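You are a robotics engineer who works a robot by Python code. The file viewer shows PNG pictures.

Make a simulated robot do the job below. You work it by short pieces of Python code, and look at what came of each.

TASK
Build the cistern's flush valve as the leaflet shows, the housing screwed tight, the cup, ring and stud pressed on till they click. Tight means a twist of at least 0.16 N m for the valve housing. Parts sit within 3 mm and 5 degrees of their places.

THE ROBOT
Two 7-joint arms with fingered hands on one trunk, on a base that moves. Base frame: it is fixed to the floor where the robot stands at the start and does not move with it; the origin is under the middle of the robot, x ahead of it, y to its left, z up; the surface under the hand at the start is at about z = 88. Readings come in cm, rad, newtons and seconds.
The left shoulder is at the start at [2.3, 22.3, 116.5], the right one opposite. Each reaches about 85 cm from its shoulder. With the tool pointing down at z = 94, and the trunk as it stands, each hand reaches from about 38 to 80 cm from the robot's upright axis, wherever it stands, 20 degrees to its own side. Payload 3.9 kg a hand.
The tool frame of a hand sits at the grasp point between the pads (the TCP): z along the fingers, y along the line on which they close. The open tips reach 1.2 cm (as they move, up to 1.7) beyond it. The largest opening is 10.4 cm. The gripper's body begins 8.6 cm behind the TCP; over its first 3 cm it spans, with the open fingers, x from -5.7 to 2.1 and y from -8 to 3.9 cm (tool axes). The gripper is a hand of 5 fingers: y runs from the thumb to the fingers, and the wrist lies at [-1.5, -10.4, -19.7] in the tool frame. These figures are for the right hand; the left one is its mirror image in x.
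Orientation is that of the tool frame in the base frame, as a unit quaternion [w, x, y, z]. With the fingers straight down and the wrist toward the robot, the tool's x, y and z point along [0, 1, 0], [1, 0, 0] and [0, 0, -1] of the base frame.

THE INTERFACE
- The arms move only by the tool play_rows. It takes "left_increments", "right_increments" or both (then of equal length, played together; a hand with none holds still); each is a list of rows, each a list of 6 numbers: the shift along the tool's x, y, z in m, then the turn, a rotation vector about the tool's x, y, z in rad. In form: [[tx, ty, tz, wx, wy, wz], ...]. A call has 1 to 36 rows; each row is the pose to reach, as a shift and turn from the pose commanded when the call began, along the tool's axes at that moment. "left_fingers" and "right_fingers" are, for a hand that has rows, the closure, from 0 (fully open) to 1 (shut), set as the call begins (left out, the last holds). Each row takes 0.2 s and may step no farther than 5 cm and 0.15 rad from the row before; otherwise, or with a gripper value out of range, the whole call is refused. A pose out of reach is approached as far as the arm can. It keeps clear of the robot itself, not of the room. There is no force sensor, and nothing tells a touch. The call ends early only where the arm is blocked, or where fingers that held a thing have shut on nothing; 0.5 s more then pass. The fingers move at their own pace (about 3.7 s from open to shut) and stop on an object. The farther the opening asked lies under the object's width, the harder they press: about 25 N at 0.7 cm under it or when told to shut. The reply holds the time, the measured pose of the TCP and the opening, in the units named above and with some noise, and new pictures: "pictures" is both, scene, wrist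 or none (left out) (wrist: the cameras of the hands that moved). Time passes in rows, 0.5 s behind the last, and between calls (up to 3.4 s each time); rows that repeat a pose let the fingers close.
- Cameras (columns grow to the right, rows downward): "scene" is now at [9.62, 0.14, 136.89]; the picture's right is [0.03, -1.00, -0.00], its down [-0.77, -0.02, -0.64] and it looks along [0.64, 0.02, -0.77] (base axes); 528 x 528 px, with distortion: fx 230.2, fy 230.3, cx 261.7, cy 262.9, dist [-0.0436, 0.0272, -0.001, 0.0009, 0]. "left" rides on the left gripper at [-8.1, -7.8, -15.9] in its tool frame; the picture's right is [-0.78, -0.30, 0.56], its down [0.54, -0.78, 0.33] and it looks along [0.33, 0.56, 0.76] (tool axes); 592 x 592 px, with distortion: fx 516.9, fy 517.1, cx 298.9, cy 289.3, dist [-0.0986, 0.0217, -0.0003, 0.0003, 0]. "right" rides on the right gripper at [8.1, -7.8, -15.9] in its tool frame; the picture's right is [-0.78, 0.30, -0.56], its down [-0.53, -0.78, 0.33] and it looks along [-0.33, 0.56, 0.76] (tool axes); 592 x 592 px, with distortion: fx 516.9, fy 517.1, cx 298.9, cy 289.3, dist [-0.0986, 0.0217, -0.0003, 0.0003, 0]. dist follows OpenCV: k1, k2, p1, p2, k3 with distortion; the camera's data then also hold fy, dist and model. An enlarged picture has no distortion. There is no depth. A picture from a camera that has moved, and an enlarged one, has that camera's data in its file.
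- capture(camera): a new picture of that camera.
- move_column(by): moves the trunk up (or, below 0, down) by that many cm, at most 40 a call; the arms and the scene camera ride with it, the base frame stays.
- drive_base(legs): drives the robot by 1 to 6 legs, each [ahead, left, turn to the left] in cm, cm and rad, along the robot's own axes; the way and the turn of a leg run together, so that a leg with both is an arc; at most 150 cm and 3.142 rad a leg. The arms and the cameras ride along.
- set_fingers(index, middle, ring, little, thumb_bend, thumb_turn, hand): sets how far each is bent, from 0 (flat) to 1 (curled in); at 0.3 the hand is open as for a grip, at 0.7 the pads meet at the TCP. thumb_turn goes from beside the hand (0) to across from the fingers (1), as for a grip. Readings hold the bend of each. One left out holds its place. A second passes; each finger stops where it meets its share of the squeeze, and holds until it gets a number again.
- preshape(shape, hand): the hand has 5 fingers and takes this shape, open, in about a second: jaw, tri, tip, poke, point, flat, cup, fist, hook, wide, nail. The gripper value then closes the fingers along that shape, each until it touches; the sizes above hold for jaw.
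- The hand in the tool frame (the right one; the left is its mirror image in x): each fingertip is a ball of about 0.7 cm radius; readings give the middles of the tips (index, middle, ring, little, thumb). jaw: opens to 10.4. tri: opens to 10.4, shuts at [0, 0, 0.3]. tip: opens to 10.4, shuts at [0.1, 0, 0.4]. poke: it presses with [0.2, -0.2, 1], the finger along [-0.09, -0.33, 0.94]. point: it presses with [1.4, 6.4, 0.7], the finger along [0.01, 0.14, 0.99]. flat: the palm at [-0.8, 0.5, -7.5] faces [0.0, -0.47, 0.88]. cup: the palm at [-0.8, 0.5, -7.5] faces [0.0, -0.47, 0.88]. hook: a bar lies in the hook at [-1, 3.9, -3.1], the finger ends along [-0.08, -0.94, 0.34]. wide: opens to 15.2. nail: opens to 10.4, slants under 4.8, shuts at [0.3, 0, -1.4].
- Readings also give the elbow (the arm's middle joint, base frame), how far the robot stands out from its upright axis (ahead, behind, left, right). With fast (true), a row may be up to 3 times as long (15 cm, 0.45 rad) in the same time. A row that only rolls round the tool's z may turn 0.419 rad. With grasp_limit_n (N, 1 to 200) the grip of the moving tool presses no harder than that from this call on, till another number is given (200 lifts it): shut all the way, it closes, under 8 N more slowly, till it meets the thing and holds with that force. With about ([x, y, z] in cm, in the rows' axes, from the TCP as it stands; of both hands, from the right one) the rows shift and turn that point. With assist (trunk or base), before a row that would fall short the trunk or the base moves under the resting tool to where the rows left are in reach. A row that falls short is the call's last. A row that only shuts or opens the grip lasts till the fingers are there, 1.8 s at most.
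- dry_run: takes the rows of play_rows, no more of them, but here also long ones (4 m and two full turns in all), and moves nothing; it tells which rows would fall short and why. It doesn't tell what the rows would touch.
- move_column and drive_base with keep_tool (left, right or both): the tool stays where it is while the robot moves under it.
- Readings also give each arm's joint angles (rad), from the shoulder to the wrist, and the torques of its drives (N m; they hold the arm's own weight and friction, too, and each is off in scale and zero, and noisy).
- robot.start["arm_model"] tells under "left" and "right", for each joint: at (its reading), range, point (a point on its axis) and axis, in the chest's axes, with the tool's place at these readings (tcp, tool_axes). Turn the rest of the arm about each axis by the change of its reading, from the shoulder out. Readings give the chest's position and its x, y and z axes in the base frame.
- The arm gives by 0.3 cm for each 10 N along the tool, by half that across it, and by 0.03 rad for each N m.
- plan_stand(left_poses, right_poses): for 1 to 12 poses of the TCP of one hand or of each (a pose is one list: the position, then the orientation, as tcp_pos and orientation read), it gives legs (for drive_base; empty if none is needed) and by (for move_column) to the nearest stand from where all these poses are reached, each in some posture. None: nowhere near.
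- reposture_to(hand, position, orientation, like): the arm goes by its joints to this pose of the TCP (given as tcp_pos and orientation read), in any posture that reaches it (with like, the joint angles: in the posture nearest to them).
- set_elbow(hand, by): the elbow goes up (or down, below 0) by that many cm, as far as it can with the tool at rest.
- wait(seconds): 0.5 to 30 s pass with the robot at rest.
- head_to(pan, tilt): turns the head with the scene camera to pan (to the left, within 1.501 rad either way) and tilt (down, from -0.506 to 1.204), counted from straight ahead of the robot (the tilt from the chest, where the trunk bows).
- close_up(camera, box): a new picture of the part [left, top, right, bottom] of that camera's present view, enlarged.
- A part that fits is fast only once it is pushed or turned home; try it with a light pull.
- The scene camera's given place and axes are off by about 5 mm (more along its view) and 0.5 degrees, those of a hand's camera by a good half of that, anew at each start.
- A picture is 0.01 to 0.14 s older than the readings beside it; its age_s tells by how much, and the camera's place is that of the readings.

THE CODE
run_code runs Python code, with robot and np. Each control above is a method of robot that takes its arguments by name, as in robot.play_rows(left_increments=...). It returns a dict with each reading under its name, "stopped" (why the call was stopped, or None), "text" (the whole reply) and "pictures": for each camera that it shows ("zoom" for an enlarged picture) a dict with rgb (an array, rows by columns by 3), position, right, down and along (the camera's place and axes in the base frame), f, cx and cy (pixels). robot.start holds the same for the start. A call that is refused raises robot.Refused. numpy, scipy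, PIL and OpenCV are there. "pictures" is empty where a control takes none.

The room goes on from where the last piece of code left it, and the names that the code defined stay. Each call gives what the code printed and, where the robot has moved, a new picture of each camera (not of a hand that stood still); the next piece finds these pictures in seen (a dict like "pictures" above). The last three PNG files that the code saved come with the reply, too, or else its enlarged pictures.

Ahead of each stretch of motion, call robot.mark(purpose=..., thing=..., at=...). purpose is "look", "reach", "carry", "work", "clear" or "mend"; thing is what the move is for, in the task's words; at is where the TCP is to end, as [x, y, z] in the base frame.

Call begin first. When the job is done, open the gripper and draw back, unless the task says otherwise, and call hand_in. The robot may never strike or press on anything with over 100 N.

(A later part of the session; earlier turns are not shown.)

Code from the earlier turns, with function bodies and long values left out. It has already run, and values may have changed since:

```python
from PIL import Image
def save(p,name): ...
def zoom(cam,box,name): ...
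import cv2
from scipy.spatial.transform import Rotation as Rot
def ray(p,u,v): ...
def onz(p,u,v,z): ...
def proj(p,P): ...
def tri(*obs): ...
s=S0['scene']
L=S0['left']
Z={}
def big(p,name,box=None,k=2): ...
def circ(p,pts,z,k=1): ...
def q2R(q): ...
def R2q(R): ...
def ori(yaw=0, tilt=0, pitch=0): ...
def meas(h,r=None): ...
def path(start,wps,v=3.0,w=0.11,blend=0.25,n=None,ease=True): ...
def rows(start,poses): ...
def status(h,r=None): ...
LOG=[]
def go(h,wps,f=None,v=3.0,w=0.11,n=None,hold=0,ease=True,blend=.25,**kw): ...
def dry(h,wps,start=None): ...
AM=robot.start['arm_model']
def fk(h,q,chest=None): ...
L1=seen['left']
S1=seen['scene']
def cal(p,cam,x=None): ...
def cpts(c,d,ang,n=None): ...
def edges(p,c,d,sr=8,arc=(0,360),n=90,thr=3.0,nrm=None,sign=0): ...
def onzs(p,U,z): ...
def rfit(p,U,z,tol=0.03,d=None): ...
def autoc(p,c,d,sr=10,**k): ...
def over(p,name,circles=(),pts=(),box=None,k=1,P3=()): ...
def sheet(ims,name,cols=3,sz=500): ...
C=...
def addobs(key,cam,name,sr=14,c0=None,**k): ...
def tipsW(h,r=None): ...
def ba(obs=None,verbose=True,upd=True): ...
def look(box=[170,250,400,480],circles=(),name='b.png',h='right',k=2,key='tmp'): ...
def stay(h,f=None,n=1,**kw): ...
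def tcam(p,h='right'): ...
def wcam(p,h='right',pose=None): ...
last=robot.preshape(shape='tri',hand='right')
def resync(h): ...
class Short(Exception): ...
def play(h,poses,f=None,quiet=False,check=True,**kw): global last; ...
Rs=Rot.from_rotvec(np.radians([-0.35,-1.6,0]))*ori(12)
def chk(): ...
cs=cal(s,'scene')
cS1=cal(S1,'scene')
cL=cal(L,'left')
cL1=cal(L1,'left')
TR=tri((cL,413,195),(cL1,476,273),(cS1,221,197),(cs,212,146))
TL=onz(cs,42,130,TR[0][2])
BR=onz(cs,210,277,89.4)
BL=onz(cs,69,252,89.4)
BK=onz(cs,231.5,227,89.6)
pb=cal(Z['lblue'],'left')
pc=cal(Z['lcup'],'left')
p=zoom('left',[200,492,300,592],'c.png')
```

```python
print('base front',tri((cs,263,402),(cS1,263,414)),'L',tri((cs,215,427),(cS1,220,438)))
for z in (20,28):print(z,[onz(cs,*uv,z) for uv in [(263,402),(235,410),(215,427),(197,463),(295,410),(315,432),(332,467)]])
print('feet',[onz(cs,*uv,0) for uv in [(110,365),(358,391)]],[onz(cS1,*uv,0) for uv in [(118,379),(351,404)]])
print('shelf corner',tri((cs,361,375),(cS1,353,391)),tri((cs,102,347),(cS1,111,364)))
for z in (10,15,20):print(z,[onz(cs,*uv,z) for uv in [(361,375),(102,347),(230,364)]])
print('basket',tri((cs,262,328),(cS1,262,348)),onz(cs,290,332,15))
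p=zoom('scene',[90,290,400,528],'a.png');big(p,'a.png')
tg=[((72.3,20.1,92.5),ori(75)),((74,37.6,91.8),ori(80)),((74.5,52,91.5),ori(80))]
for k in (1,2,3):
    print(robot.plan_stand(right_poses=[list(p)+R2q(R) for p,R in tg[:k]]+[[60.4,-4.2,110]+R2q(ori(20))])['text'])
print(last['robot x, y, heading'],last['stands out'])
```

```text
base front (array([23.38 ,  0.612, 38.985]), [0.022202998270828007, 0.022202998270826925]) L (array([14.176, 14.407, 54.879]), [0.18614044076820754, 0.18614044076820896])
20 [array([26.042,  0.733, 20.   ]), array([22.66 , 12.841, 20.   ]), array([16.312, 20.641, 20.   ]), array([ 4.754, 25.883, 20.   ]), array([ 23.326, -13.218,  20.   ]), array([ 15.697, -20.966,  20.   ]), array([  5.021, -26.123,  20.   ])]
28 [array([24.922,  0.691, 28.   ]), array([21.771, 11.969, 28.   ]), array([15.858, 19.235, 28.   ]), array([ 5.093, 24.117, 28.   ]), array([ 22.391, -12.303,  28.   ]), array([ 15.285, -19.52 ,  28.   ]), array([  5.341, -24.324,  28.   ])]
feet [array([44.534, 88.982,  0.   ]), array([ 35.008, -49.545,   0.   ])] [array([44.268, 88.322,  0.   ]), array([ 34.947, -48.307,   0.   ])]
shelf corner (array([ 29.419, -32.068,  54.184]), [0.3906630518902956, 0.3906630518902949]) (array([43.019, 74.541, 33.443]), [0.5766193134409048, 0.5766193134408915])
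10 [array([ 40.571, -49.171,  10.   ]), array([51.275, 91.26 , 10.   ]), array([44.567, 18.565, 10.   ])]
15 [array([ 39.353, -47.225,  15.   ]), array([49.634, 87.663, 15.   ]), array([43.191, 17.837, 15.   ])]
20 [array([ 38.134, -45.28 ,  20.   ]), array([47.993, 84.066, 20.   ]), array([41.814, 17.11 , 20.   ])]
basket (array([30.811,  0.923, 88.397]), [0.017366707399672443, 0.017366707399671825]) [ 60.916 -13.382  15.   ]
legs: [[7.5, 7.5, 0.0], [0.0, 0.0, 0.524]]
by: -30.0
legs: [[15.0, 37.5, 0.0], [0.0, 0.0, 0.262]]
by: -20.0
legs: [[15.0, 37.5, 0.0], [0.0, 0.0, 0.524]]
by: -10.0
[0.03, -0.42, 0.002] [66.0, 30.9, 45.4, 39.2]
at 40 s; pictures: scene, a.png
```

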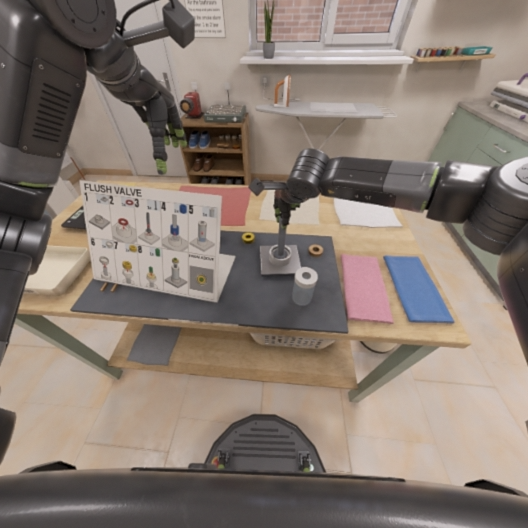

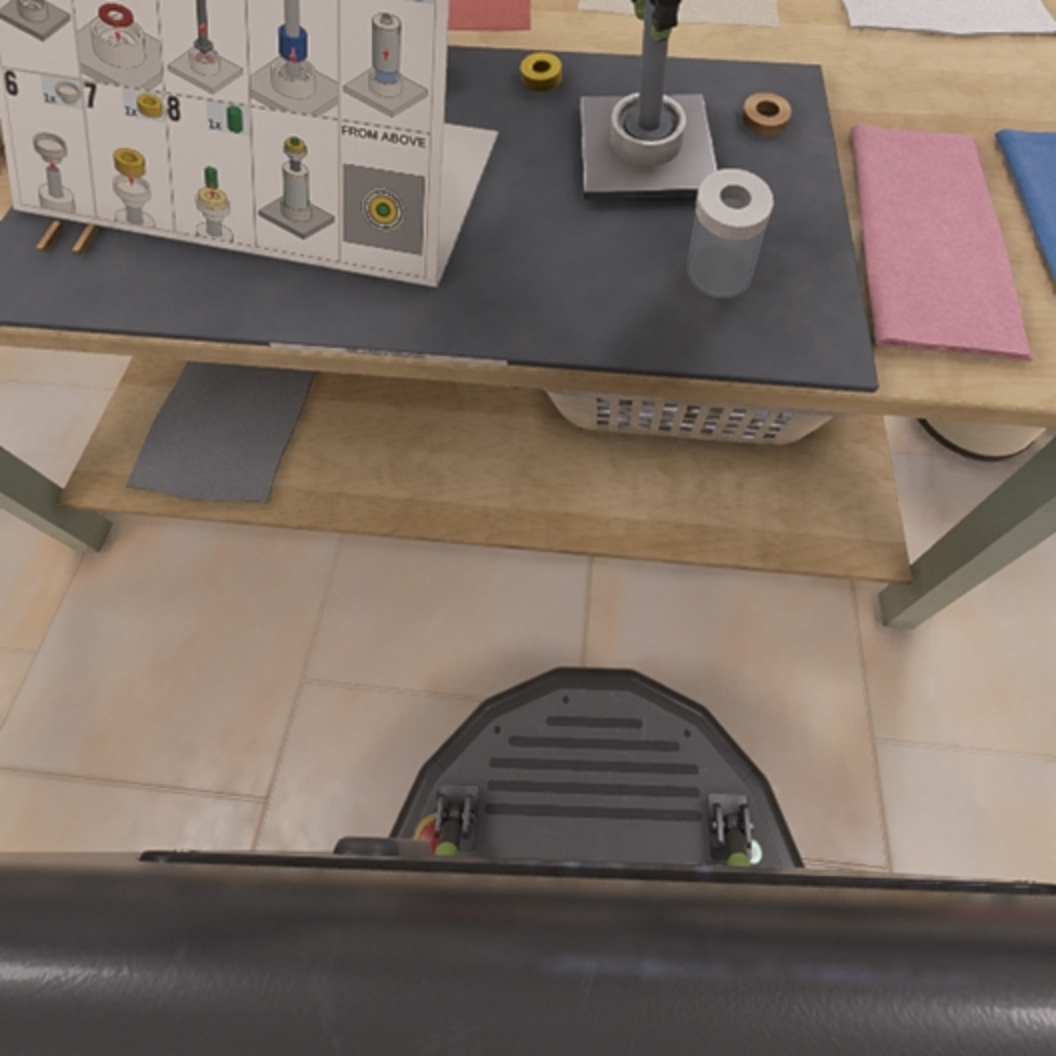

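```python
LF=np.array([[43.7,14.5,89.4],[51.5,56.3,89.4],[66.6,53.6,115.4],[58.65,11.9,115.4]])
def dleaf(P):
    o=LF[0];a=LF[1]-o;b=LF[3]-o;la,lb=np.linalg.norm(a),np.linalg.norm(b);a=a/la;b=b/lb
    Q=np.atleast_2d(P)-o;u=np.clip(Q@a,0,la);v=np.clip(Q@b,0,lb);return np.linalg.norm(Q-u[:,None]*a-v[:,None]*b,axis=1)
def rodr(a,t):
    K=np.array([[0,-a[2],a[1]],[a[2],0,-a[0]],[-a[1],a[0],0]]);return np.eye(3)+np.sin(t)*K+(1-np.cos(t))*K@K
AMn={h:dict(ax=np.array(m['axis'])/np.linalg.norm(m['axis'],axis=1)[:,None],pt=np.array(m['point']),at=np.array(m['at']),tcp=np.array(m['tcp']),R=np.array(m['tool_axes']).T,rg=np.array(m['range'])) for h,m in AM.items()}
def chest_of(x,y,hd,z=126.56):
    A=rodr(np.array([0,0,1.]),np.radians(hd));return np.array([x,y,z])+A@np.array([-2.73,0.35,0]),A
def curchest():return np.array(last['chest position']),np.array(last['chest axes']).T
def fk(h,q,chest=None):
    m=AMn[h];Rm=np.eye(3);t=np.zeros(3);pts=[];ax=[]
    for i in range(7):
        a=m['ax'][i];p=m['pt'][i];pts.append(Rm@p+t);ax.append(Rm@a);Ri=rodr(a,q[i]-m['at'][i]);t=t+Rm@(p-Ri@p);Rm=Rm@Ri
    cp,cA=chest or curchest()
    return cA@(Rm@m['tcp']+t)+cp,cA@Rm@m['R'],np.array(pts)@cA.T+cp,np.array(ax)@cA.T
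def swivel(h,pts):
    S,E,W=pts[1],pts[3],pts[5];u=(W-S)/np.linalg.norm(W-S);e=E-S;e=e-u*(e@u)
    side=np.cross(u,[0,0,1.])*(1 if h=='right' else -1);side/=np.linalg.norm(side);up=np.array([0,0,1.])-u*u[2];up/=np.linalg.norm(up)
    return np.degrees(np.arctan2(e@up,e@side))
def ik(h,P,R,q0,chest=None,sw=None,it=60):
    q=np.array(q0,float);Rt=R.as_matrix();rg=AMn[h]['rg']
    for _ in range(it):
        p,Rm,pts,ax=fk(h,q,chest);e=np.r_[(np.array(P)-p)/30,Rot.from_matrix(Rt@Rm.T).as_rotvec()]
        J=np.r_[np.cross(ax,p-pts).T/30,ax.T]
        Jp=J.T@np.linalg.inv(J@J.T+1e-3*np.eye(6));dq=Jp@e;es=0
        if sw is not None:
            n=np.linalg.svd(J)[2][-1];s0=swivel(h,pts);ds=(swivel(h,fk(h,q+1e-3*n,chest)[2])-s0)/1e-3;es=sw-s0
            dq=dq+n*np.clip(es*ds/(ds*ds+4),-.2,.2)
        q=np.clip(q+dq*min(1,0.4/(np.abs(dq).max()+1e-9)),rg[:,0],rg[:,1])
        if np.abs(e).max()<1e-3 and abs(es)<1:break
    return q,np.abs(e).max()
def spheres(h,q,chest=None):
    p,Rm,pts,ax=fk(h,q,chest);m=np.array([1 if h=='right' else -1,1,1]);W=lambda v:p+Rm@(np.array(v)*m);out=[]
    def cap(a,b,r0,r1,n,nm):
        for t in np.linspace(0,1,n):out.append((a+(b-a)*t,r0+(r1-r0)*t,nm))
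    cap(pts[1],pts[3],6,6,6,'upper');cap(pts[3],pts[5],5.2,4.2,9,'fore');cap(pts[5],W([-1.6,-1,-9]),4.5,4.5,5,'palm')
    cap(W([8.6,-8.7,-17.1]),W([1,-8.5,-17]),2.8,2,4,'cam');cap(W([0,-5.5,-7]),W([0,-5,0]),2.2,1.2,3,'thumb')
    for x in(.8,-4.3):cap(W([x,3,-7]),W([x,5.5,-2 if x<0 else 0]),1.7,1.3,3,'fing')
    return out
def clear(h,q,chest=None):
    sp=spheres(h,q,chest);d=dleaf(np.array([s_[0] for s_ in sp]))-np.array([s_[1] for s_ in sp]);i=d.argmin();return round(float(d[i]),1),sp[i][2]
def margin(h,q):
    rg=AMn[h]['rg'];m=np.minimum(q-rg[:,0],rg[:,1]-q);return round(float(m.min()),2),int(m.argmin()+1)
for h_,c_,r_ in LOG:
    ch=(np.array(r_['chest position']),np.array(r_['chest axes']).T);print(round(swivel('right',fk('right',r_['right_joint angles'],ch)[2])),end=' ')
print()
qn=np.array(last['right_joint angles'])
TG={'blue':(72.3,20.1,93),'cup':(74,37.6,92),'stud':(74.5,51,91.5)}
for st in [(12,5,30),(12,15,30),(12,15,45),(12,25,45),(12,25,60),(12,35,30),(12,35,45),(12,15,60)]:
    ch=chest_of(*st);print('stand',st)
    for nm,P in TG.items():
        res=[]
        for yaw in (20,40,60,80):
            for sw in (0,35):
                q,e=ik('right',P,ori(yaw),qn,ch,sw,40)
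                if e<3e-3:res.append((yaw,sw,clear('right',q,ch),margin('right',q)))
        print('  ',nm,res)
```

```text
-14 -12 -12 -12 -11 -12 -19 -19 -19 5 6 9 10 12 13 13 
stand (12, 5, 30)
   blue [(20, 0, (-0.4, 'fore'), (0.47, 5)), (20, 35, (-0.9, 'fore'), (0.28, 3)), (40, 0, (-0.3, 'cam'), (0.63, 5)), (40, 35, (-0.3, 'cam'), (0.27, 3)), (60, 0, (0.7, 'cam'), (0.08, 7)), (60, 35, (0.7, 'cam'), (0.16, 7))]
   cup [(40, 0, (-4.2, 'fore'), (0.27, 7)), (40, 35, (-4.3, 'fore'), (0.27, 7))]
   stud []
stand (12, 15, 30)
   blue [(20, 0, (-0.6, 'fore'), (0.44, 5)), (20, 35, (-0.9, 'fore'), (0.19, 3)), (40, 0, (-0.3, 'cam'), (0.6, 7)), (40, 35, (-0.3, 'cam'), (0.18, 3)), (60, 35, (0.7, 'cam'), (0.03, 7))]
   cup [(20, 0, (-4.5, 'fore'), (0.54, 5)), (20, 35, (-3.7, 'fore'), (0.33, 3)), (40, 0, (-3.7, 'fore'), (0.6, 7)), (40, 35, (-1.6, 'fore'), (0.33, 3))]
   stud []
stand (12, 15, 45)
   blue [(20, 0, (-0.3, 'fore'), (0.36, 5)), (40, 0, (-0.3, 'cam'), (0.54, 5)), (60, 0, (0.7, 'cam'), (0.06, 7))]
   cup [(20, 0, (-2.2, 'fore'), (0.45, 5)), (20, 35, (-2.2, 'fore'), (0.26, 3)), (40, 0, (-1.2, 'cam'), (0.57, 5)), (40, 35, (-1.2, 'cam'), (0.25, 3)), (60, 0, (-0.2, 'cam'), (0.22, 7)), (60, 35, (-0.2, 'cam'), (0.25, 3))]
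   stud [(20, 0, (-4.2, 'fore'), (0.6, 5)), (20, 35, (-3.7, 'fore'), (0.35, 3)), (40, 0, (-4.5, 'fore'), (0.62, 7)), (40, 35, (-3.9, 'fore'), (0.35, 3))]
stand (12, 25, 45)
   blue [(20, 0, (-0.9, 'fore'), (0.39, 5)), (40, 35, (-0.3, 'cam'), (0.47, 5))]
   cup [(20, 0, (-2.5, 'fore'), (0.39, 5)), (20, 35, (-2.0, 'fore'), (0.14, 3)), (40, 0, (-1.6, 'fore'), (0.54, 5)), (40, 35, (-1.2, 'cam'), (0.12, 3)), (60, 0, (-0.4, 'fore'), (0.14, 7)), (60, 35, (-0.2, 'cam'), (0.13, 3))]
   stud [(20, 0, (-4.4, 'fore'), (0.47, 5)), (20, 35, (-4.2, 'fore'), (0.29, 3)), (40, 0, (-3.3, 'fore'), (0.6, 5)), (40, 35, (-2.5, 'cam'), (0.28, 3)), (60, 0, (-2.8, 'upper'), (0.19, 7)), (60, 35, (-1.6, 'cam'), (0.29, 3))]
stand (12, 25, 60)
   blue [(20, 0, (-1.1, 'fore'), (0.26, 3)), (20, 35, (-1.1, 'fore'), (0.2, 5)), (40, 0, (-0.3, 'cam'), (0.32, 7)), (40, 35, (-0.3, 'cam'), (0.38, 5))]
   cup [(20, 0, (-1.6, 'fore'), (0.33, 5)), (40, 0, (-1.2, 'cam'), (0.47, 5)), (60, 0, (-0.2, 'cam'), (0.19, 7))]
   stud [(20, 0, (-2.7, 'fore'), (0.4, 5)), (20, 35, (-3.5, 'fore'), (0.17, 3)), (40, 0, (-2.5, 'cam'), (0.49, 5)), (40, 35, (-2.5, 'cam'), (0.14, 3)), (60, 0, (-1.6, 'cam'), (0.35, 7)), (60, 35, (-1.6, 'cam'), (0.14, 3))]
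stand (12, 35, 30)
   blue [(20, 0, (-1.8, 'fore'), (0.55, 5)), (40, 0, (-0.3, 'cam'), (0.06, 7))]
   cup [(20, 0, (-4.1, 'fore'), (0.45, 5)), (20, 35, (-3.1, 'fore'), (0.18, 3)), (40, 0, (-4.2, 'fore'), (0.49, 7)), (40, 35, (-1.3, 'fore'), (0.18, 3))]
   stud [(20, 0, (-4.0, 'fore'), (0.49, 5)), (20, 35, (-3.6, 'fore'), (0.3, 3)), (40, 0, (-4.5, 'fore'), (0.6, 7)), (40, 35, (-3.2, 'fore'), (0.29, 3))]
stand (12, 35, 45)
   blue [(20, 0, (-1.9, 'fore'), (0.13, 3)), (20, 35, (-1.8, 'fore'), (0.33, 5)), (40, 0, (-0.3, 'cam'), (0.02, 7)), (40, 35, (-0.3, 'cam'), (0.45, 7))]
   cup [(20, 0, (-4.2, 'fore'), (0.37, 5)), (40, 0, (-4.0, 'fore'), (0.57, 7))]
   stud [(20, 0, (-4.4, 'fore'), (0.4, 5)), (20, 35, (-3.9, 'fore'), (0.2, 3)), (40, 0, (-3.5, 'fore'), (0.55, 5)), (40, 35, (-2.5, 'cam'), (0.18, 3)), (60, 0, (-2.9, 'upper'), (0.16, 7)), (60, 35, (-1.6, 'cam'), (0.19, 3))]
stand (12, 15, 60)
   blue [(20, 35, (-0.3, 'fore'), (0.29, 5)), (40, 35, (-0.3, 'cam'), (0.3, 5)), (60, 0, (0.7, 'cam'), (0.04, 3)), (60, 35, (0.7, 'cam'), (0.53, 7))]
   cup [(20, 0, (-0.9, 'cam'), (0.38, 5)), (20, 35, (-1.4, 'fore'), (0.1, 3)), (40, 0, (-1.2, 'cam'), (0.48, 5)), (40, 35, (-1.2, 'cam'), (0.06, 3)), (60, 0, (-0.2, 'cam'), (0.35, 7)), (60, 35, (-0.2, 'cam'), (0.05, 3))]
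   stud [(20, 0, (-3.8, 'fore'), (0.48, 5)), (20, 35, (-4.1, 'fore'), (0.3, 3)), (40, 0, (-2.5, 'cam'), (0.58, 5)), (40, 35, (-2.5, 'cam'), (0.29, 3)), (60, 0, (-1.6, 'cam'), (0.31, 7)), (60, 35, (-1.6, 'cam'), (0.29, 3))]
at 40 s; pictures: none, as the robot has not moved
```

```python
import time
ql=np.array(last['left_joint angles']);print(swivel('left',fk('left',ql)[2]))
t0=time.time()
for st in [(12,10,-40),(12,20,-30),(12,20,-45),(12,20,-60),(13,30,-45)]:
    ch=chest_of(*st);print('stand',st)
    for nm,P in TG.items():
        out=[]
        for sw in (0,30):
            q=ql.copy();line=[]
            for yaw in (-40,-80,-100,-120,-140,-160):
                q,e=ik('left',P,ori(yaw),q,ch,sw,25)
                if yaw<-50:line.append((yaw,)+clear('left',q,ch)+margin('left',q) if e<3e-3 else None)
            print('  ',nm,sw,line)
print(time.time()-t0)
```

```text
-40.28687634024173
stand (12, 10, -40)
   blue 0 [(-80, -4.3, 'fore', 0.91, 4), (-100, -4.1, 'fore', 0.86, 5), (-120, -3.4, 'fore', 0.67, 6), (-140, -2.5, 'fore', 0.45, 6), (-160, -2.5, 'fore', 0.27, 6)]
   blue 30 [None, None, (-120, 1.8, 'fore', 0.24, 3), (-140, 2.2, 'fore', 0.35, 5), (-160, 2.6, 'fore', 0.4, 3)]
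   cup 0 [None, None, (-120, -4.0, 'fore', 0.4, 6), (-140, -4.0, 'fore', 0.22, 6), (-160, -2.9, 'fore', 0.1, 6)]
   cup 30 [(-80, -2.9, 'fore', 0.9, 2), (-100, -2.2, 'fore', 0.21, 3), (-120, -1.4, 'fore', 0.58, 6), (-140, -0.9, 'fore', 0.39, 6), (-160, -0.3, 'fore', 0.28, 6)]
   stud 0 [None, (-100, -3.5, 'fore', 0.29, 4), None, None, None]
   stud 30 [None, (-100, -3.4, 'fore', 0.29, 4), None, None, None]
stand (12, 20, -30)
   blue 0 [(-80, -3.5, 'fore', 1.09, 4), (-100, -3.6, 'fore', 0.85, 5), (-120, -3.3, 'fore', 0.73, 6), (-140, -2.5, 'fore', 0.47, 6), (-160, -2.6, 'fore', 0.23, 6)]
   blue 30 [(-80, -0.8, 'fore', 0.3, 3), (-100, 0.3, 'fore', 0.27, 5), (-120, 0.8, 'fore', 0.22, 5), (-140, 0.6, 'fore', 0.26, 5), (-160, -0.7, 'fore', 0.33, 6)]
   cup 0 [(-80, -2.9, 'fore', 0.89, 5), (-100, -3.2, 'fore', 0.77, 6), (-120, -4.0, 'fore', 0.52, 6), (-140, -4.0, 'fore', 0.3, 6), (-160, -2.9, 'fore', 0.14, 6)]
   cup 30 [(-80, -2.6, 'fore', 0.26, 3), (-100, -2.1, 'fore', 0.24, 5), (-120, -1.5, 'fore', 0.27, 5), (-140, -1.3, 'fore', 0.36, 5), (-160, -1.3, 'fore', 0.26, 6)]
   stud 0 [(-80, 1.3, 'cam', 0.77, 5), (-100, 2.3, 'fore', 0.54, 6), (-120, -1.3, 'fore', 0.29, 6), None, None]
   stud 30 [(-80, 1.3, 'cam', 0.22, 5), (-100, 2.1, 'fore', 0.25, 5), (-120, -1.4, 'fore', 0.33, 5), None, None]
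stand (12, 20, -45)
   blue 0 [(-80, -3.4, 'fore', 0.85, 4), (-100, -3.0, 'fore', 0.93, 5), (-120, -2.8, 'fore', 0.79, 6), (-140, -2.6, 'fore', 0.56, 6), (-160, -1.9, 'fore', 0.35, 6)]
   blue 30 [None, (-100, 1.5, 'fore', 0.09, 3), (-120, 2.5, 'fore', 0.25, 3), (-140, 3.1, 'fore', 0.31, 5), (-160, 3.1, 'fore', 0.38, 5)]
   cup 0 [(-80, -2.9, 'fore', 0.02, 3), None, (-120, -3.9, 'fore', 0.56, 6), (-140, -4.1, 'fore', 0.36, 6), (-160, -2.7, 'fore', 0.2, 6)]
   cup 30 [(-80, -2.4, 'fore', 0.35, 5), (-100, -1.5, 'fore', 0.3, 5), (-120, -0.5, 'fore', 0.18, 3), (-140, 0.3, 'fore', 0.4, 5), (-160, 0.9, 'fore', 0.42, 6)]
   stud 0 [(-80, 1.3, 'cam', 0.22, 3), None, None, (-140, -2.7, 'fore', 0.18, 6), (-160, -4.3, 'fore', 0.08, 6)]
   stud 30 [(-80, 1.3, 'cam', 0.49, 3), (-100, 2.4, 'fore', 0.23, 3), (-120, 0.2, 'fore', 0.5, 6), (-140, -1.5, 'fore', 0.33, 6), (-160, -1.6, 'fore', 0.25, 6)]
stand (12, 20, -60)
   blue 0 [(-80, -3.2, 'fore', 0.23, 3), (-100, -3.1, 'fore', 0.14, 3), None, None, (-160, -2.0, 'fore', 0.38, 6)]
   blue 30 [(-80, 0.3, 'fore', 0.69, 7), (-100, 2.0, 'fore', 0.81, 2), (-120, 3.4, 'fore', 0.88, 2), None, None]
   cup 0 [(-80, -2.7, 'fore', 0.31, 2), (-100, -3.3, 'fore', 0.41, 2), (-120, -4.0, 'fore', 0.35, 3), (-140, -4.1, 'fore', 0.22, 3), (-160, -2.7, 'fore', 0.06, 3)]
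   cup 30 [(-80, -2.4, 'fore', 0.47, 2), (-100, -1.3, 'fore', 0.56, 3), (-120, -0.1, 'fore', 0.55, 3), (-140, 1.0, 'fore', 0.55, 3), (-160, 1.7, 'fore', 0.46, 6)]
   stud 0 [(-80, 1.3, 'cam', 0.26, 2), (-100, 1.4, 'fore', 0.38, 2), (-120, -1.1, 'fore', 0.3, 6), (-140, -3.2, 'fore', 0.16, 6), (-160, -4.3, 'fore', 0.07, 6)]
   stud 30 [(-80, 1.3, 'cam', 0.39, 2), (-100, 1.6, 'fore', 0.39, 3), (-120, -0.5, 'fore', 0.31, 3), (-140, -1.2, 'fore', 0.22, 3), (-160, -0.9, 'fore', 0.19, 3)]
stand (13, 30, -45)
   blue 0 [(-80, -3.5, 'fore', 0.91, 4), (-100, -3.1, 'fore', 0.99, 5), (-120, -2.6, 'fore', 0.82, 5), (-140, -1.9, 'fore', 0.63, 6), (-160, -1.9, 'fore', 0.4, 6)]
   blue 30 [None, (-100, 2.2, 'fore', 0.26, 3), (-120, 2.9, 'fore', 0.34, 3), (-140, 3.0, 'fore', 0.4, 3), (-160, 2.5, 'fore', 0.45, 3)]
   cup 0 [None, (-100, -2.1, 'fore', 0.88, 5), (-120, -2.6, 'fore', 0.71, 6), (-140, -3.4, 'fore', 0.49, 6), (-160, -3.3, 'fore', 0.3, 6)]
   cup 30 [(-80, -1.7, 'fore', 0.55, 1), (-100, -0.5, 'fore', 0.05, 1), None, None, None]
   stud 0 [(-80, 1.3, 'cam', 0.11, 3), None, None, (-140, 2.8, 'fore', 0.33, 6), (-160, 0.4, 'fore', 0.18, 6)]
   stud 30 [(-80, 1.3, 'cam', 0.8, 3), (-100, 5.3, 'cam', 0.93, 2), (-120, 4.9, 'fore', 0.19, 3), (-140, 3.1, 'fore', 0.48, 3), (-160, 1.5, 'fore', 0.4, 6)]
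0.8527588844299316
at 40 s; pictures: none, as the robot has not moved
```

```python
def spheres(h,q,chest=None):
    p,Rm,pts,ax=fk(h,q,chest);m=np.array([1 if h=='right' else -1,1,1]);W=lambda v:p+Rm@(np.array(v)*m);out=[]
    def cap(a,b,r0,r1,n,nm):
        for t in np.linspace(0,1,n):out.append((a+(b-a)*t,r0+(r1-r0)*t,nm))
    cap(pts[1],pts[3],5.5,5,7,'upper');cap(pts[3],pts[5],4.4,3.5,12,'fore');cap(pts[5],W([-1.6,-1,-9]),3.8,4.2,5,'palm')
    cap(W([8.5,-8.5,-16.9]),W([1,-8.5,-17]),2.4,1.8,4,'cam');cap(W([0,-5.5,-7]),W([0,-5,0]),2.2,1.2,3,'thumb')
    for x in(.8,-4.3):cap(W([x,3,-7]),W([x,5.5,-2 if x<0 else 0]),1.7,1.3,3,'fing')
    return out
def drawarm(p,h,name,k=2):
    im=over(p,None,k=k)
    for c,r,nm in spheres(h,last[h+'_joint angles']):
        d=c-p['position'];
        if d@p['along']<8:continue
        U=(proj(p,cpts(c,2*r,np.arange(0,360,8),-d if d[2]<0 else d))+.5)*k
        for u in U:
            if np.abs(u).max()<1e4:cv2.circle(im,(int(u[0]),int(u[1])),1,(0,255,0),-1)
    Image.fromarray(im).save(name)
drawarm(cal(robot.close_up(camera='scene',box=[228,60,528,360])['pictures']['zoom'],'scene'),'right','a.png')
drawarm(cal(robot.close_up(camera='scene',box=[0,0,240,240])['pictures']['zoom'],'scene'),'left','b.png')
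def track(h,q,poses,chest=None,w=np.ones(7)):
    q=np.array(q,float);out=[];rg=AMn[h]['rg']
    for P,R in poses:
        Rt=R.as_matrix()
        for _ in range(12):
            p,Rm,pts,ax=fk(h,q,chest);e=np.r_[(np.array(P)-p)/30,Rot.from_matrix(Rt@Rm.T).as_rotvec()]
            if np.abs(e).max()<3e-4:break
            J=np.r_[np.cross(ax,p-pts).T/30,ax.T]*w;q=np.clip(q+w*(J.T@np.linalg.solve(J@J.T+1e-3*np.eye(6),e)),rg[:,0],rg[:,1])
        out.append((q.copy(),np.abs(e).max()))
    return out
for i,(h_,c_,r_) in enumerate(LOG):print(i,r_['right_tcp_pos'],r_['right_joint angles'])
def test(i0,i1,via=[]):
    r0,r1=LOG[i0][2],LOG[i1][2];ps=path(meas('right',r0),via+[meas('right',r1)],v=1,w=.05)
    q=track('right',r0['right_joint angles'],ps)[-1][0];print(q,np.array(r1['right_joint angles']),swivel('right',fk('right',q)[2]),swivel('right',fk('right',r1['right_joint angles'])[2]))
test(0,1);test(5,6,[((42.1,-18.4,103.5),ori(0)),((56,-7.5,103.5),ori(25))]);test(8,9,[((60.8,-5,109.5),ori(30))]);test(10,11);test(12,13,[((65.17,-16.85,111.3),ori(12))]);test(13,15)
```

```text
0 [41.29, -17.93, 98.49] [0.993, 0.923, -1.22, 2.244, -2.525, 1.464, -1.902]
1 [42.18, -18.34, 89.83] [0.846, 0.897, -1.309, 2.096, -2.723, 1.276, -1.876]
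2 [42.09, -18.33, 89.21] [0.836, 0.892, -1.314, 2.084, -2.738, 1.265, -1.871]
3 [42.11, -18.33, 88.88] [0.829, 0.888, -1.318, 2.075, -2.749, 1.257, -1.868]
4 [42.13, -18.21, 88.68] [0.827, 0.89, -1.319, 2.075, -2.752, 1.255, -1.868]
5 [42.05, -18.39, 91.7] [0.876, 0.906, -1.292, 2.133, -2.683, 1.316, -1.883]
6 [60.3, -4.12, 97.4] [1.208, 0.363, -1.258, 1.283, -2.182, 1.03, -2.754]
7 [60.41, -4.15, 93.34] [1.154, 0.347, -1.285, 1.227, -2.211, 0.949, -2.766]
8 [60.48, -4.22, 93.74] [1.161, 0.349, -1.283, 1.232, -2.206, 0.956, -2.766]
9 [64.32, -14.78, 108.93] [1.665, 0.538, -1.67, 1.173, -1.564, 0.916, -3.002]
10 [64.21, -14.69, 104.39] [1.588, 0.538, -1.689, 1.173, -1.609, 0.838, -2.991]
11 [65.2, -16.93, 104.25] [1.628, 0.536, -1.765, 1.208, -1.813, 0.867, -2.543]
12 [65.2, -16.92, 104.26] [1.63, 0.536, -1.766, 1.21, -1.813, 0.867, -2.545]
13 [60.4, -4.21, 110.37] [1.768, 0.356, -1.772, 1.365, -1.869, 1.044, -2.213]
14 [60.6, -4.14, 107.7] [1.733, 0.358, -1.801, 1.389, -1.95, 1.005, -2.154]
15 [60.48, -4.23, 106.11] [1.709, 0.354, -1.813, 1.388, -1.977, 0.984, -2.136]
[ 0.846  0.898 -1.308  2.088 -2.72   1.265 -1.879] [ 0.846  0.897 -1.309  2.096 -2.723  1.276 -1.876] -11.389442558090298 -11.498515500002387
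[ 1.198  0.357 -1.243  1.272 -2.187  1.032 -2.766] [ 1.208  0.363 -1.258  1.283 -2.182  1.03  -2.754] -20.312187153032973 -19.41884081106688
[ 1.479  0.517 -1.319  1.152 -1.794  1.086 -3.002] [ 1.665  0.538 -1.67   1.173 -1.564  0.916 -3.002] -12.403458679437689 4.994560849082912
[ 1.63   0.531 -1.769  1.192 -1.797  0.865 -2.56 ] [ 1.628  0.536 -1.765  1.208 -1.813  0.867 -2.543] 9.741568143851206 9.528394256287637
[ 1.761  0.354 -1.759  1.353 -1.867  1.05  -2.227] [ 1.768  0.356 -1.772  1.365 -1.869  1.044 -2.213] 11.739302657019197 12.425641644196546
[ 1.707  0.354 -1.816  1.383 -1.976  0.98  -2.138] [ 1.709  0.354 -1.813  1.388 -1.977  0.984 -2.136] 13.470573869034839 13.351556008388357
at 40 s; pictures: a.png, b.png
```

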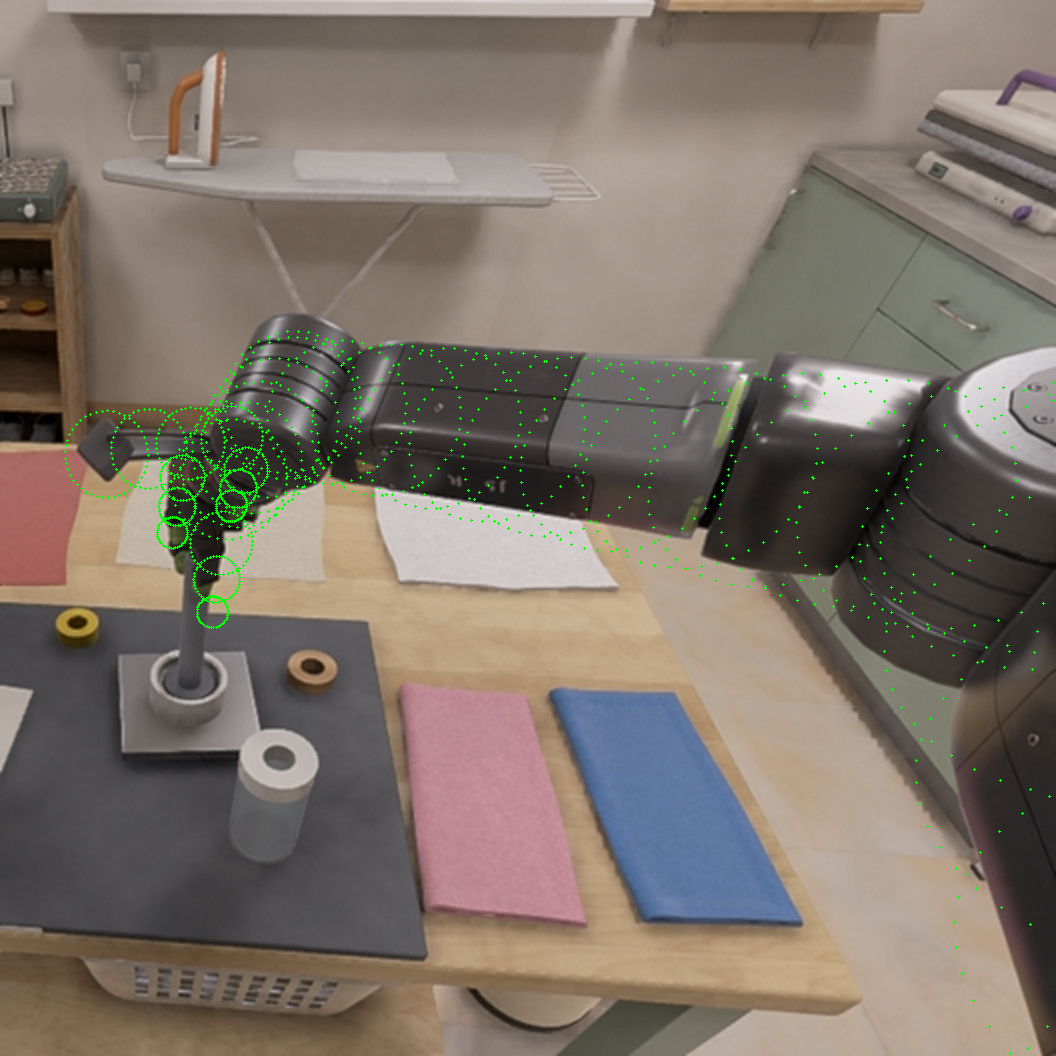

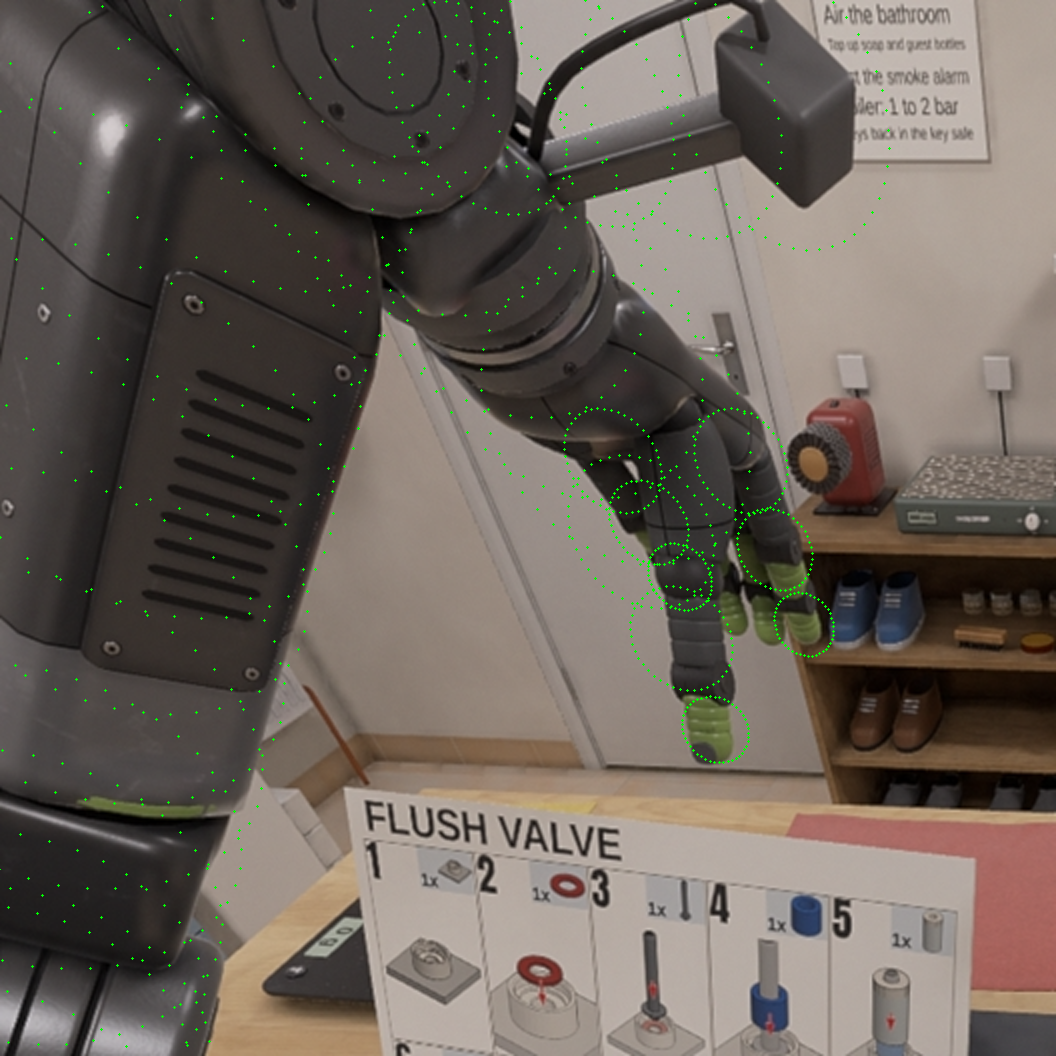

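```python
def ik_an(h,P,R,sw,chest):
    # elbow from swivel; returns joint vector (both wrist branches handled later)
    m=AMn[h];cp,cA=chest;S=cA@m['pt'][1]+cp;wl=m['R'].T@(m['pt'][5]-m['tcp']);W=np.array(P)+R.apply(wl)
    return S,W
def spheres2(h,P,R,S,E,W_):
    m=np.array([1 if h=='right' else -1,1,1]);Rm=R.as_matrix();W=lambda v:np.array(P)+Rm@(np.array(v)*m);Cc=[];rr=[];nn=[]
    def cap(a,b,r0,r1,n,nm):
        t=np.linspace(0,1,n);Cc.append(a+(b-a)*t[:,None]);rr.append(r0+(r1-r0)*t);nn.extend([nm]*n)
    cap(S,E,5.5,6.2,7,'upper');cap(E,W_,4.4,3.5,14,'fore');cap(W_,W([-1.6,-1,-9]),4.2,4.2,5,'palm');cap(W([8.5,-8.5,-16.9]),W([1,-8.5,-17]),2.2,1.8,4,'cam')
    d=dleaf(np.vstack(Cc))-np.concatenate(rr);i=d.argmin();return d[i],nn[i]
def quick(h,P,R,sw,chest):
    S,W=ik_an(h,P,R,sw,chest);D=np.linalg.norm(W-S);a,b=32.8,30.3
    if D>61.5:return -99,'far'
    u=(W-S)/D;l=(a*a-b*b+D*D)/(2*D);r=np.sqrt(max(a*a-l*l,0))
    side=np.cross(u,[0,0,1.])*(1 if h=='right' else -1);side/=np.linalg.norm(side);up=np.array([0,0,1.])-u*u[2];up/=np.linalg.norm(up)
    E=S+u*l+r*(np.cos(np.radians(sw))*side+np.sin(np.radians(sw))*up)
    return spheres2(h,P,R,S,E,W)
OR={(y,t):ori(y,t) for y in range(-180,180,20) for t in (-30,-15,0,15,30)}
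for h,sts in [('right',[(0,0,0),(13,0,0),(13,0,20),(13,0,35),(13,0,50),(14,15,40),(14,15,55),(14,30,45),(14,30,60),(14,15,75)]),('left',[(13,10,-45),(14,25,-45),(14,25,-60),(15,40,-45),(15,40,-60),(15,55,-45),(15,55,-60)])]:
    for st in sts:
        ch=chest_of(*st,z=127.5);print(h,st)
        for nm,P in TG.items():
            o=[]
            for sw in (10,45):
                r=sorted([(round(float(c),1),n_,k) for k,R in OR.items() for c,n_ in [quick(h,P,R,sw,ch)]],reverse=True)
                o.append((sw,r[0],[x for x in r if x[2][1]==0][0]))
            print('   ',nm,o)
```

```text
right (0, 0, 0)
    blue [(10, (-99.0, 'far', (160, 30)), (-99.0, 'far', (160, 0))), (45, (-99.0, 'far', (160, 30)), (-99.0, 'far', (160, 0)))]
    cup [(10, (-99.0, 'far', (160, 30)), (-99.0, 'far', (160, 0))), (45, (-99.0, 'far', (160, 30)), (-99.0, 'far', (160, 0)))]
    stud [(10, (-99.0, 'far', (160, 30)), (-99.0, 'far', (160, 0))), (45, (-99.0, 'far', (160, 30)), (-99.0, 'far', (160, 0)))]
right (13, 0, 0)
    blue [(10, (2.5, 'palm', (0, 30)), (-99.0, 'far', (160, 0))), (45, (2.5, 'palm', (0, 30)), (-99.0, 'far', (160, 0)))]
    cup [(10, (-99.0, 'far', (160, 30)), (-99.0, 'far', (160, 0))), (45, (-99.0, 'far', (160, 30)), (-99.0, 'far', (160, 0)))]
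    stud [(10, (-99.0, 'far', (160, 30)), (-99.0, 'far', (160, 0))), (45, (-99.0, 'far', (160, 30)), (-99.0, 'far', (160, 0)))]
right (13, 0, 20)
    blue [(10, (9.2, 'palm', (120, -30)), (3.6, 'cam', (80, 0))), (45, (8.5, 'fore', (120, -30)), (3.6, 'cam', (80, 0)))]
    cup [(10, (-99.0, 'far', (160, 30)), (-99.0, 'far', (160, 0))), (45, (-99.0, 'far', (160, 30)), (-99.0, 'far', (160, 0)))]
    stud [(10, (-99.0, 'far', (160, 30)), (-99.0, 'far', (160, 0))), (45, (-99.0, 'far', (160, 30)), (-99.0, 'far', (160, 0)))]
right (13, 0, 35)
    blue [(10, (12.5, 'palm', (140, -30)), (6.6, 'cam', (100, 0))), (45, (11.9, 'fore', (140, -30)), (6.6, 'cam', (100, 0)))]
    cup [(10, (-1.4, 'fore', (20, 30)), (-99.0, 'far', (160, 0))), (45, (-2.6, 'fore', (20, 30)), (-99.0, 'far', (160, 0)))]
    stud [(10, (-99.0, 'far', (160, 30)), (-99.0, 'far', (160, 0))), (45, (-99.0, 'far', (160, 30)), (-99.0, 'far', (160, 0)))]
right (13, 0, 50)
    blue [(10, (13.5, 'palm', (160, -30)), (11.5, 'fore', (140, 0))), (45, (13.5, 'palm', (160, -30)), (11.1, 'fore', (140, 0)))]
    cup [(10, (4.4, 'fore', (40, 30)), (1.3, 'fore', (80, 0))), (45, (3.7, 'fore', (40, 30)), (2.4, 'fore', (80, 0)))]
    stud [(10, (-99.0, 'far', (160, 30)), (-99.0, 'far', (160, 0))), (45, (-99.0, 'far', (160, 30)), (-99.0, 'far', (160, 0)))]
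right (14, 15, 40)
    blue [(10, (13.2, 'fore', (160, -30)), (10.4, 'fore', (140, 0))), (45, (12.7, 'fore', (160, -30)), (10.8, 'fore', (140, 0)))]
    cup [(10, (4.5, 'fore', (40, 30)), (3.1, 'fore', (100, 0))), (45, (5.7, 'fore', (140, -30)), (5.5, 'fore', (100, 0)))]
    stud [(10, (-2.4, 'fore', (120, -30)), (-3.5, 'fore', (40, 0))), (45, (-1.0, 'fore', (120, -30)), (-3.4, 'fore', (40, 0)))]
right (14, 15, 55)
    blue [(10, (13.5, 'palm', (160, -30)), (12.1, 'fore', (140, 0))), (45, (13.5, 'palm', (160, -30)), (12.9, 'fore', (140, 0)))]
    cup [(10, (7.3, 'fore', (60, 30)), (5.7, 'cam', (100, 0))), (45, (8.5, 'fore', (140, -30)), (7.4, 'upper', (120, 0)))]
    stud [(10, (0.7, 'upper', (100, -15)), (0.6, 'upper', (80, 0))), (45, (3.8, 'fore', (140, -30)), (2.7, 'fore', (100, 0)))]
right (14, 30, 45)
    blue [(10, (9.4, 'fore', (160, -30)), (8.2, 'fore', (120, 0))), (45, (10.1, 'fore', (160, -30)), (9.9, 'fore', (120, 0)))]
    cup [(10, (3.5, 'fore', (100, 0)), (3.5, 'fore', (100, 0))), (45, (8.1, 'fore', (120, 0)), (8.1, 'fore', (120, 0)))]
    stud [(10, (1.0, 'upper', (100, -15)), (1.0, 'upper', (80, 0))), (45, (4.8, 'fore', (120, -15)), (4.3, 'cam', (100, 0)))]
right (14, 30, 60)
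    blue [(10, (8.8, 'fore', (160, -30)), (7.8, 'fore', (120, 0))), (45, (10.6, 'fore', (140, 0)), (10.6, 'fore', (140, 0)))]
    cup [(10, (3.9, 'fore', (120, -15)), (3.6, 'upper', (100, 0))), (45, (9.5, 'fore', (140, -15)), (9.2, 'cam', (120, 0)))]
    stud [(10, (1.5, 'upper', (100, -15)), (1.4, 'upper', (100, 0))), (45, (7.7, 'fore', (140, -15)), (7.5, 'upper', (120, 0)))]
right (14, 15, 75)
    blue [(10, (13.1, 'fore', (160, -30)), (10.8, 'upper', (140, 0))), (45, (13.5, 'palm', (160, -30)), (12.8, 'upper', (140, 0)))]
    cup [(10, (6.8, 'upper', (140, -30)), (5.7, 'cam', (100, 0))), (45, (9.7, 'fore', (140, -30)), (9.0, 'upper', (120, 0)))]
    stud [(10, (2.1, 'upper', (100, -15)), (1.7, 'upper', (100, 0))), (45, (7.3, 'fore', (140, -30)), (5.9, 'upper', (120, 0)))]
left (13, 10, -45)
    blue [(10, (1.4, 'upper', (120, 0)), (1.4, 'upper', (120, 0))), (45, (7.8, 'fore', (140, 0)), (7.8, 'fore', (140, 0)))]
    cup [(10, (-0.7, 'fore', (140, 0)), (-0.7, 'fore', (140, 0))), (45, (4.9, 'fore', (140, 0)), (4.9, 'fore', (140, 0)))]
    stud [(10, (3.6, 'fore', (-100, 30)), (0.9, 'fore', (-80, 0))), (45, (3.5, 'fore', (-100, 30)), (2.0, 'fore', (140, 0)))]
left (14, 25, -45)
    blue [(10, (1.1, 'fore', (80, 0)), (1.1, 'fore', (80, 0))), (45, (6.8, 'fore', (-140, 0)), (6.8, 'fore', (-140, 0)))]
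    cup [(10, (0.1, 'fore', (140, 0)), (0.1, 'fore', (140, 0))), (45, (5.9, 'fore', (140, 0)), (5.9, 'fore', (140, 0)))]
    stud [(10, (7.5, 'fore', (-140, 30)), (5.5, 'fore', (-100, 0))), (45, (7.2, 'palm', (-120, 30)), (5.2, 'fore', (-100, 0)))]
left (14, 25, -60)
    blue [(10, (2.1, 'upper', (80, 0)), (2.1, 'upper', (80, 0))), (45, (9.3, 'upper', (140, 0)), (9.3, 'upper', (140, 0)))]
    cup [(10, (0.6, 'fore', (140, 0)), (0.6, 'fore', (140, 0))), (45, (7.4, 'fore', (160, 0)), (7.4, 'fore', (160, 0)))]
    stud [(10, (7.0, 'fore', (-120, 30)), (4.6, 'fore', (-100, 0))), (45, (6.7, 'fore', (-120, 30)), (4.5, 'fore', (160, 0)))]
left (15, 40, -45)
    blue [(10, (0.9, 'fore', (-120, 0)), (0.9, 'fore', (-120, 0))), (45, (5.4, 'fore', (-120, 0)), (5.4, 'fore', (-120, 0)))]
    cup [(10, (4.2, 'fore', (-60, -30)), (1.8, 'fore', (-120, 0))), (45, (5.1, 'fore', (-160, 0)), (5.1, 'fore', (-160, 0)))]
    stud [(10, (10.3, 'palm', (-160, 30)), (9.0, 'fore', (-120, 0))), (45, (10.3, 'palm', (-160, 30)), (8.6, 'fore', (-120, 0)))]
left (15, 40, -60)
    blue [(10, (1.8, 'fore', (-100, 0)), (1.8, 'fore', (-100, 0))), (45, (8.3, 'fore', (-140, 0)), (8.3, 'fore', (-140, 0)))]
    cup [(10, (4.1, 'fore', (-60, -30)), (2.3, 'fore', (-120, 0))), (45, (7.9, 'fore', (160, 0)), (7.9, 'fore', (160, 0)))]
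    stud [(10, (10.3, 'palm', (-160, 30)), (8.7, 'fore', (-120, 0))), (45, (10.2, 'fore', (-160, 30)), (8.6, 'fore', (-120, 0)))]
left (15, 55, -45)
    blue [(10, (-1.3, 'fore', (-80, 0)), (-1.3, 'fore', (-80, 0))), (45, (1.1, 'fore', (-120, 15)), (1.0, 'fore', (-80, 0)))]
    cup [(10, (5.5, 'fore', (-80, -30)), (3.3, 'fore', (-120, 0))), (45, (4.8, 'fore', (-60, -30)), (3.9, 'fore', (-120, 0)))]
    stud [(10, (11.3, 'palm', (-180, 30)), (10.3, 'fore', (-140, 0))), (45, (11.3, 'palm', (-180, 30)), (9.6, 'fore', (-140, 0)))]
left (15, 55, -60)
    blue [(10, (1.2, 'fore', (-100, 0)), (1.2, 'fore', (-100, 0))), (45, (4.7, 'fore', (-140, 15)), (4.4, 'fore', (-120, 0)))]
    cup [(10, (7.3, 'fore', (-80, -30)), (4.9, 'fore', (-120, 0))), (45, (6.7, 'fore', (-80, -30)), (6.3, 'fore', (-140, 0)))]
    stud [(10, (11.3, 'palm', (-180, 30)), (11.0, 'fore', (-140, 0))), (45, (11.3, 'palm', (-180, 30)), (10.6, 'fore', (-140, 0)))]
at 40 s; pictures: none, as the robot has not moved
```

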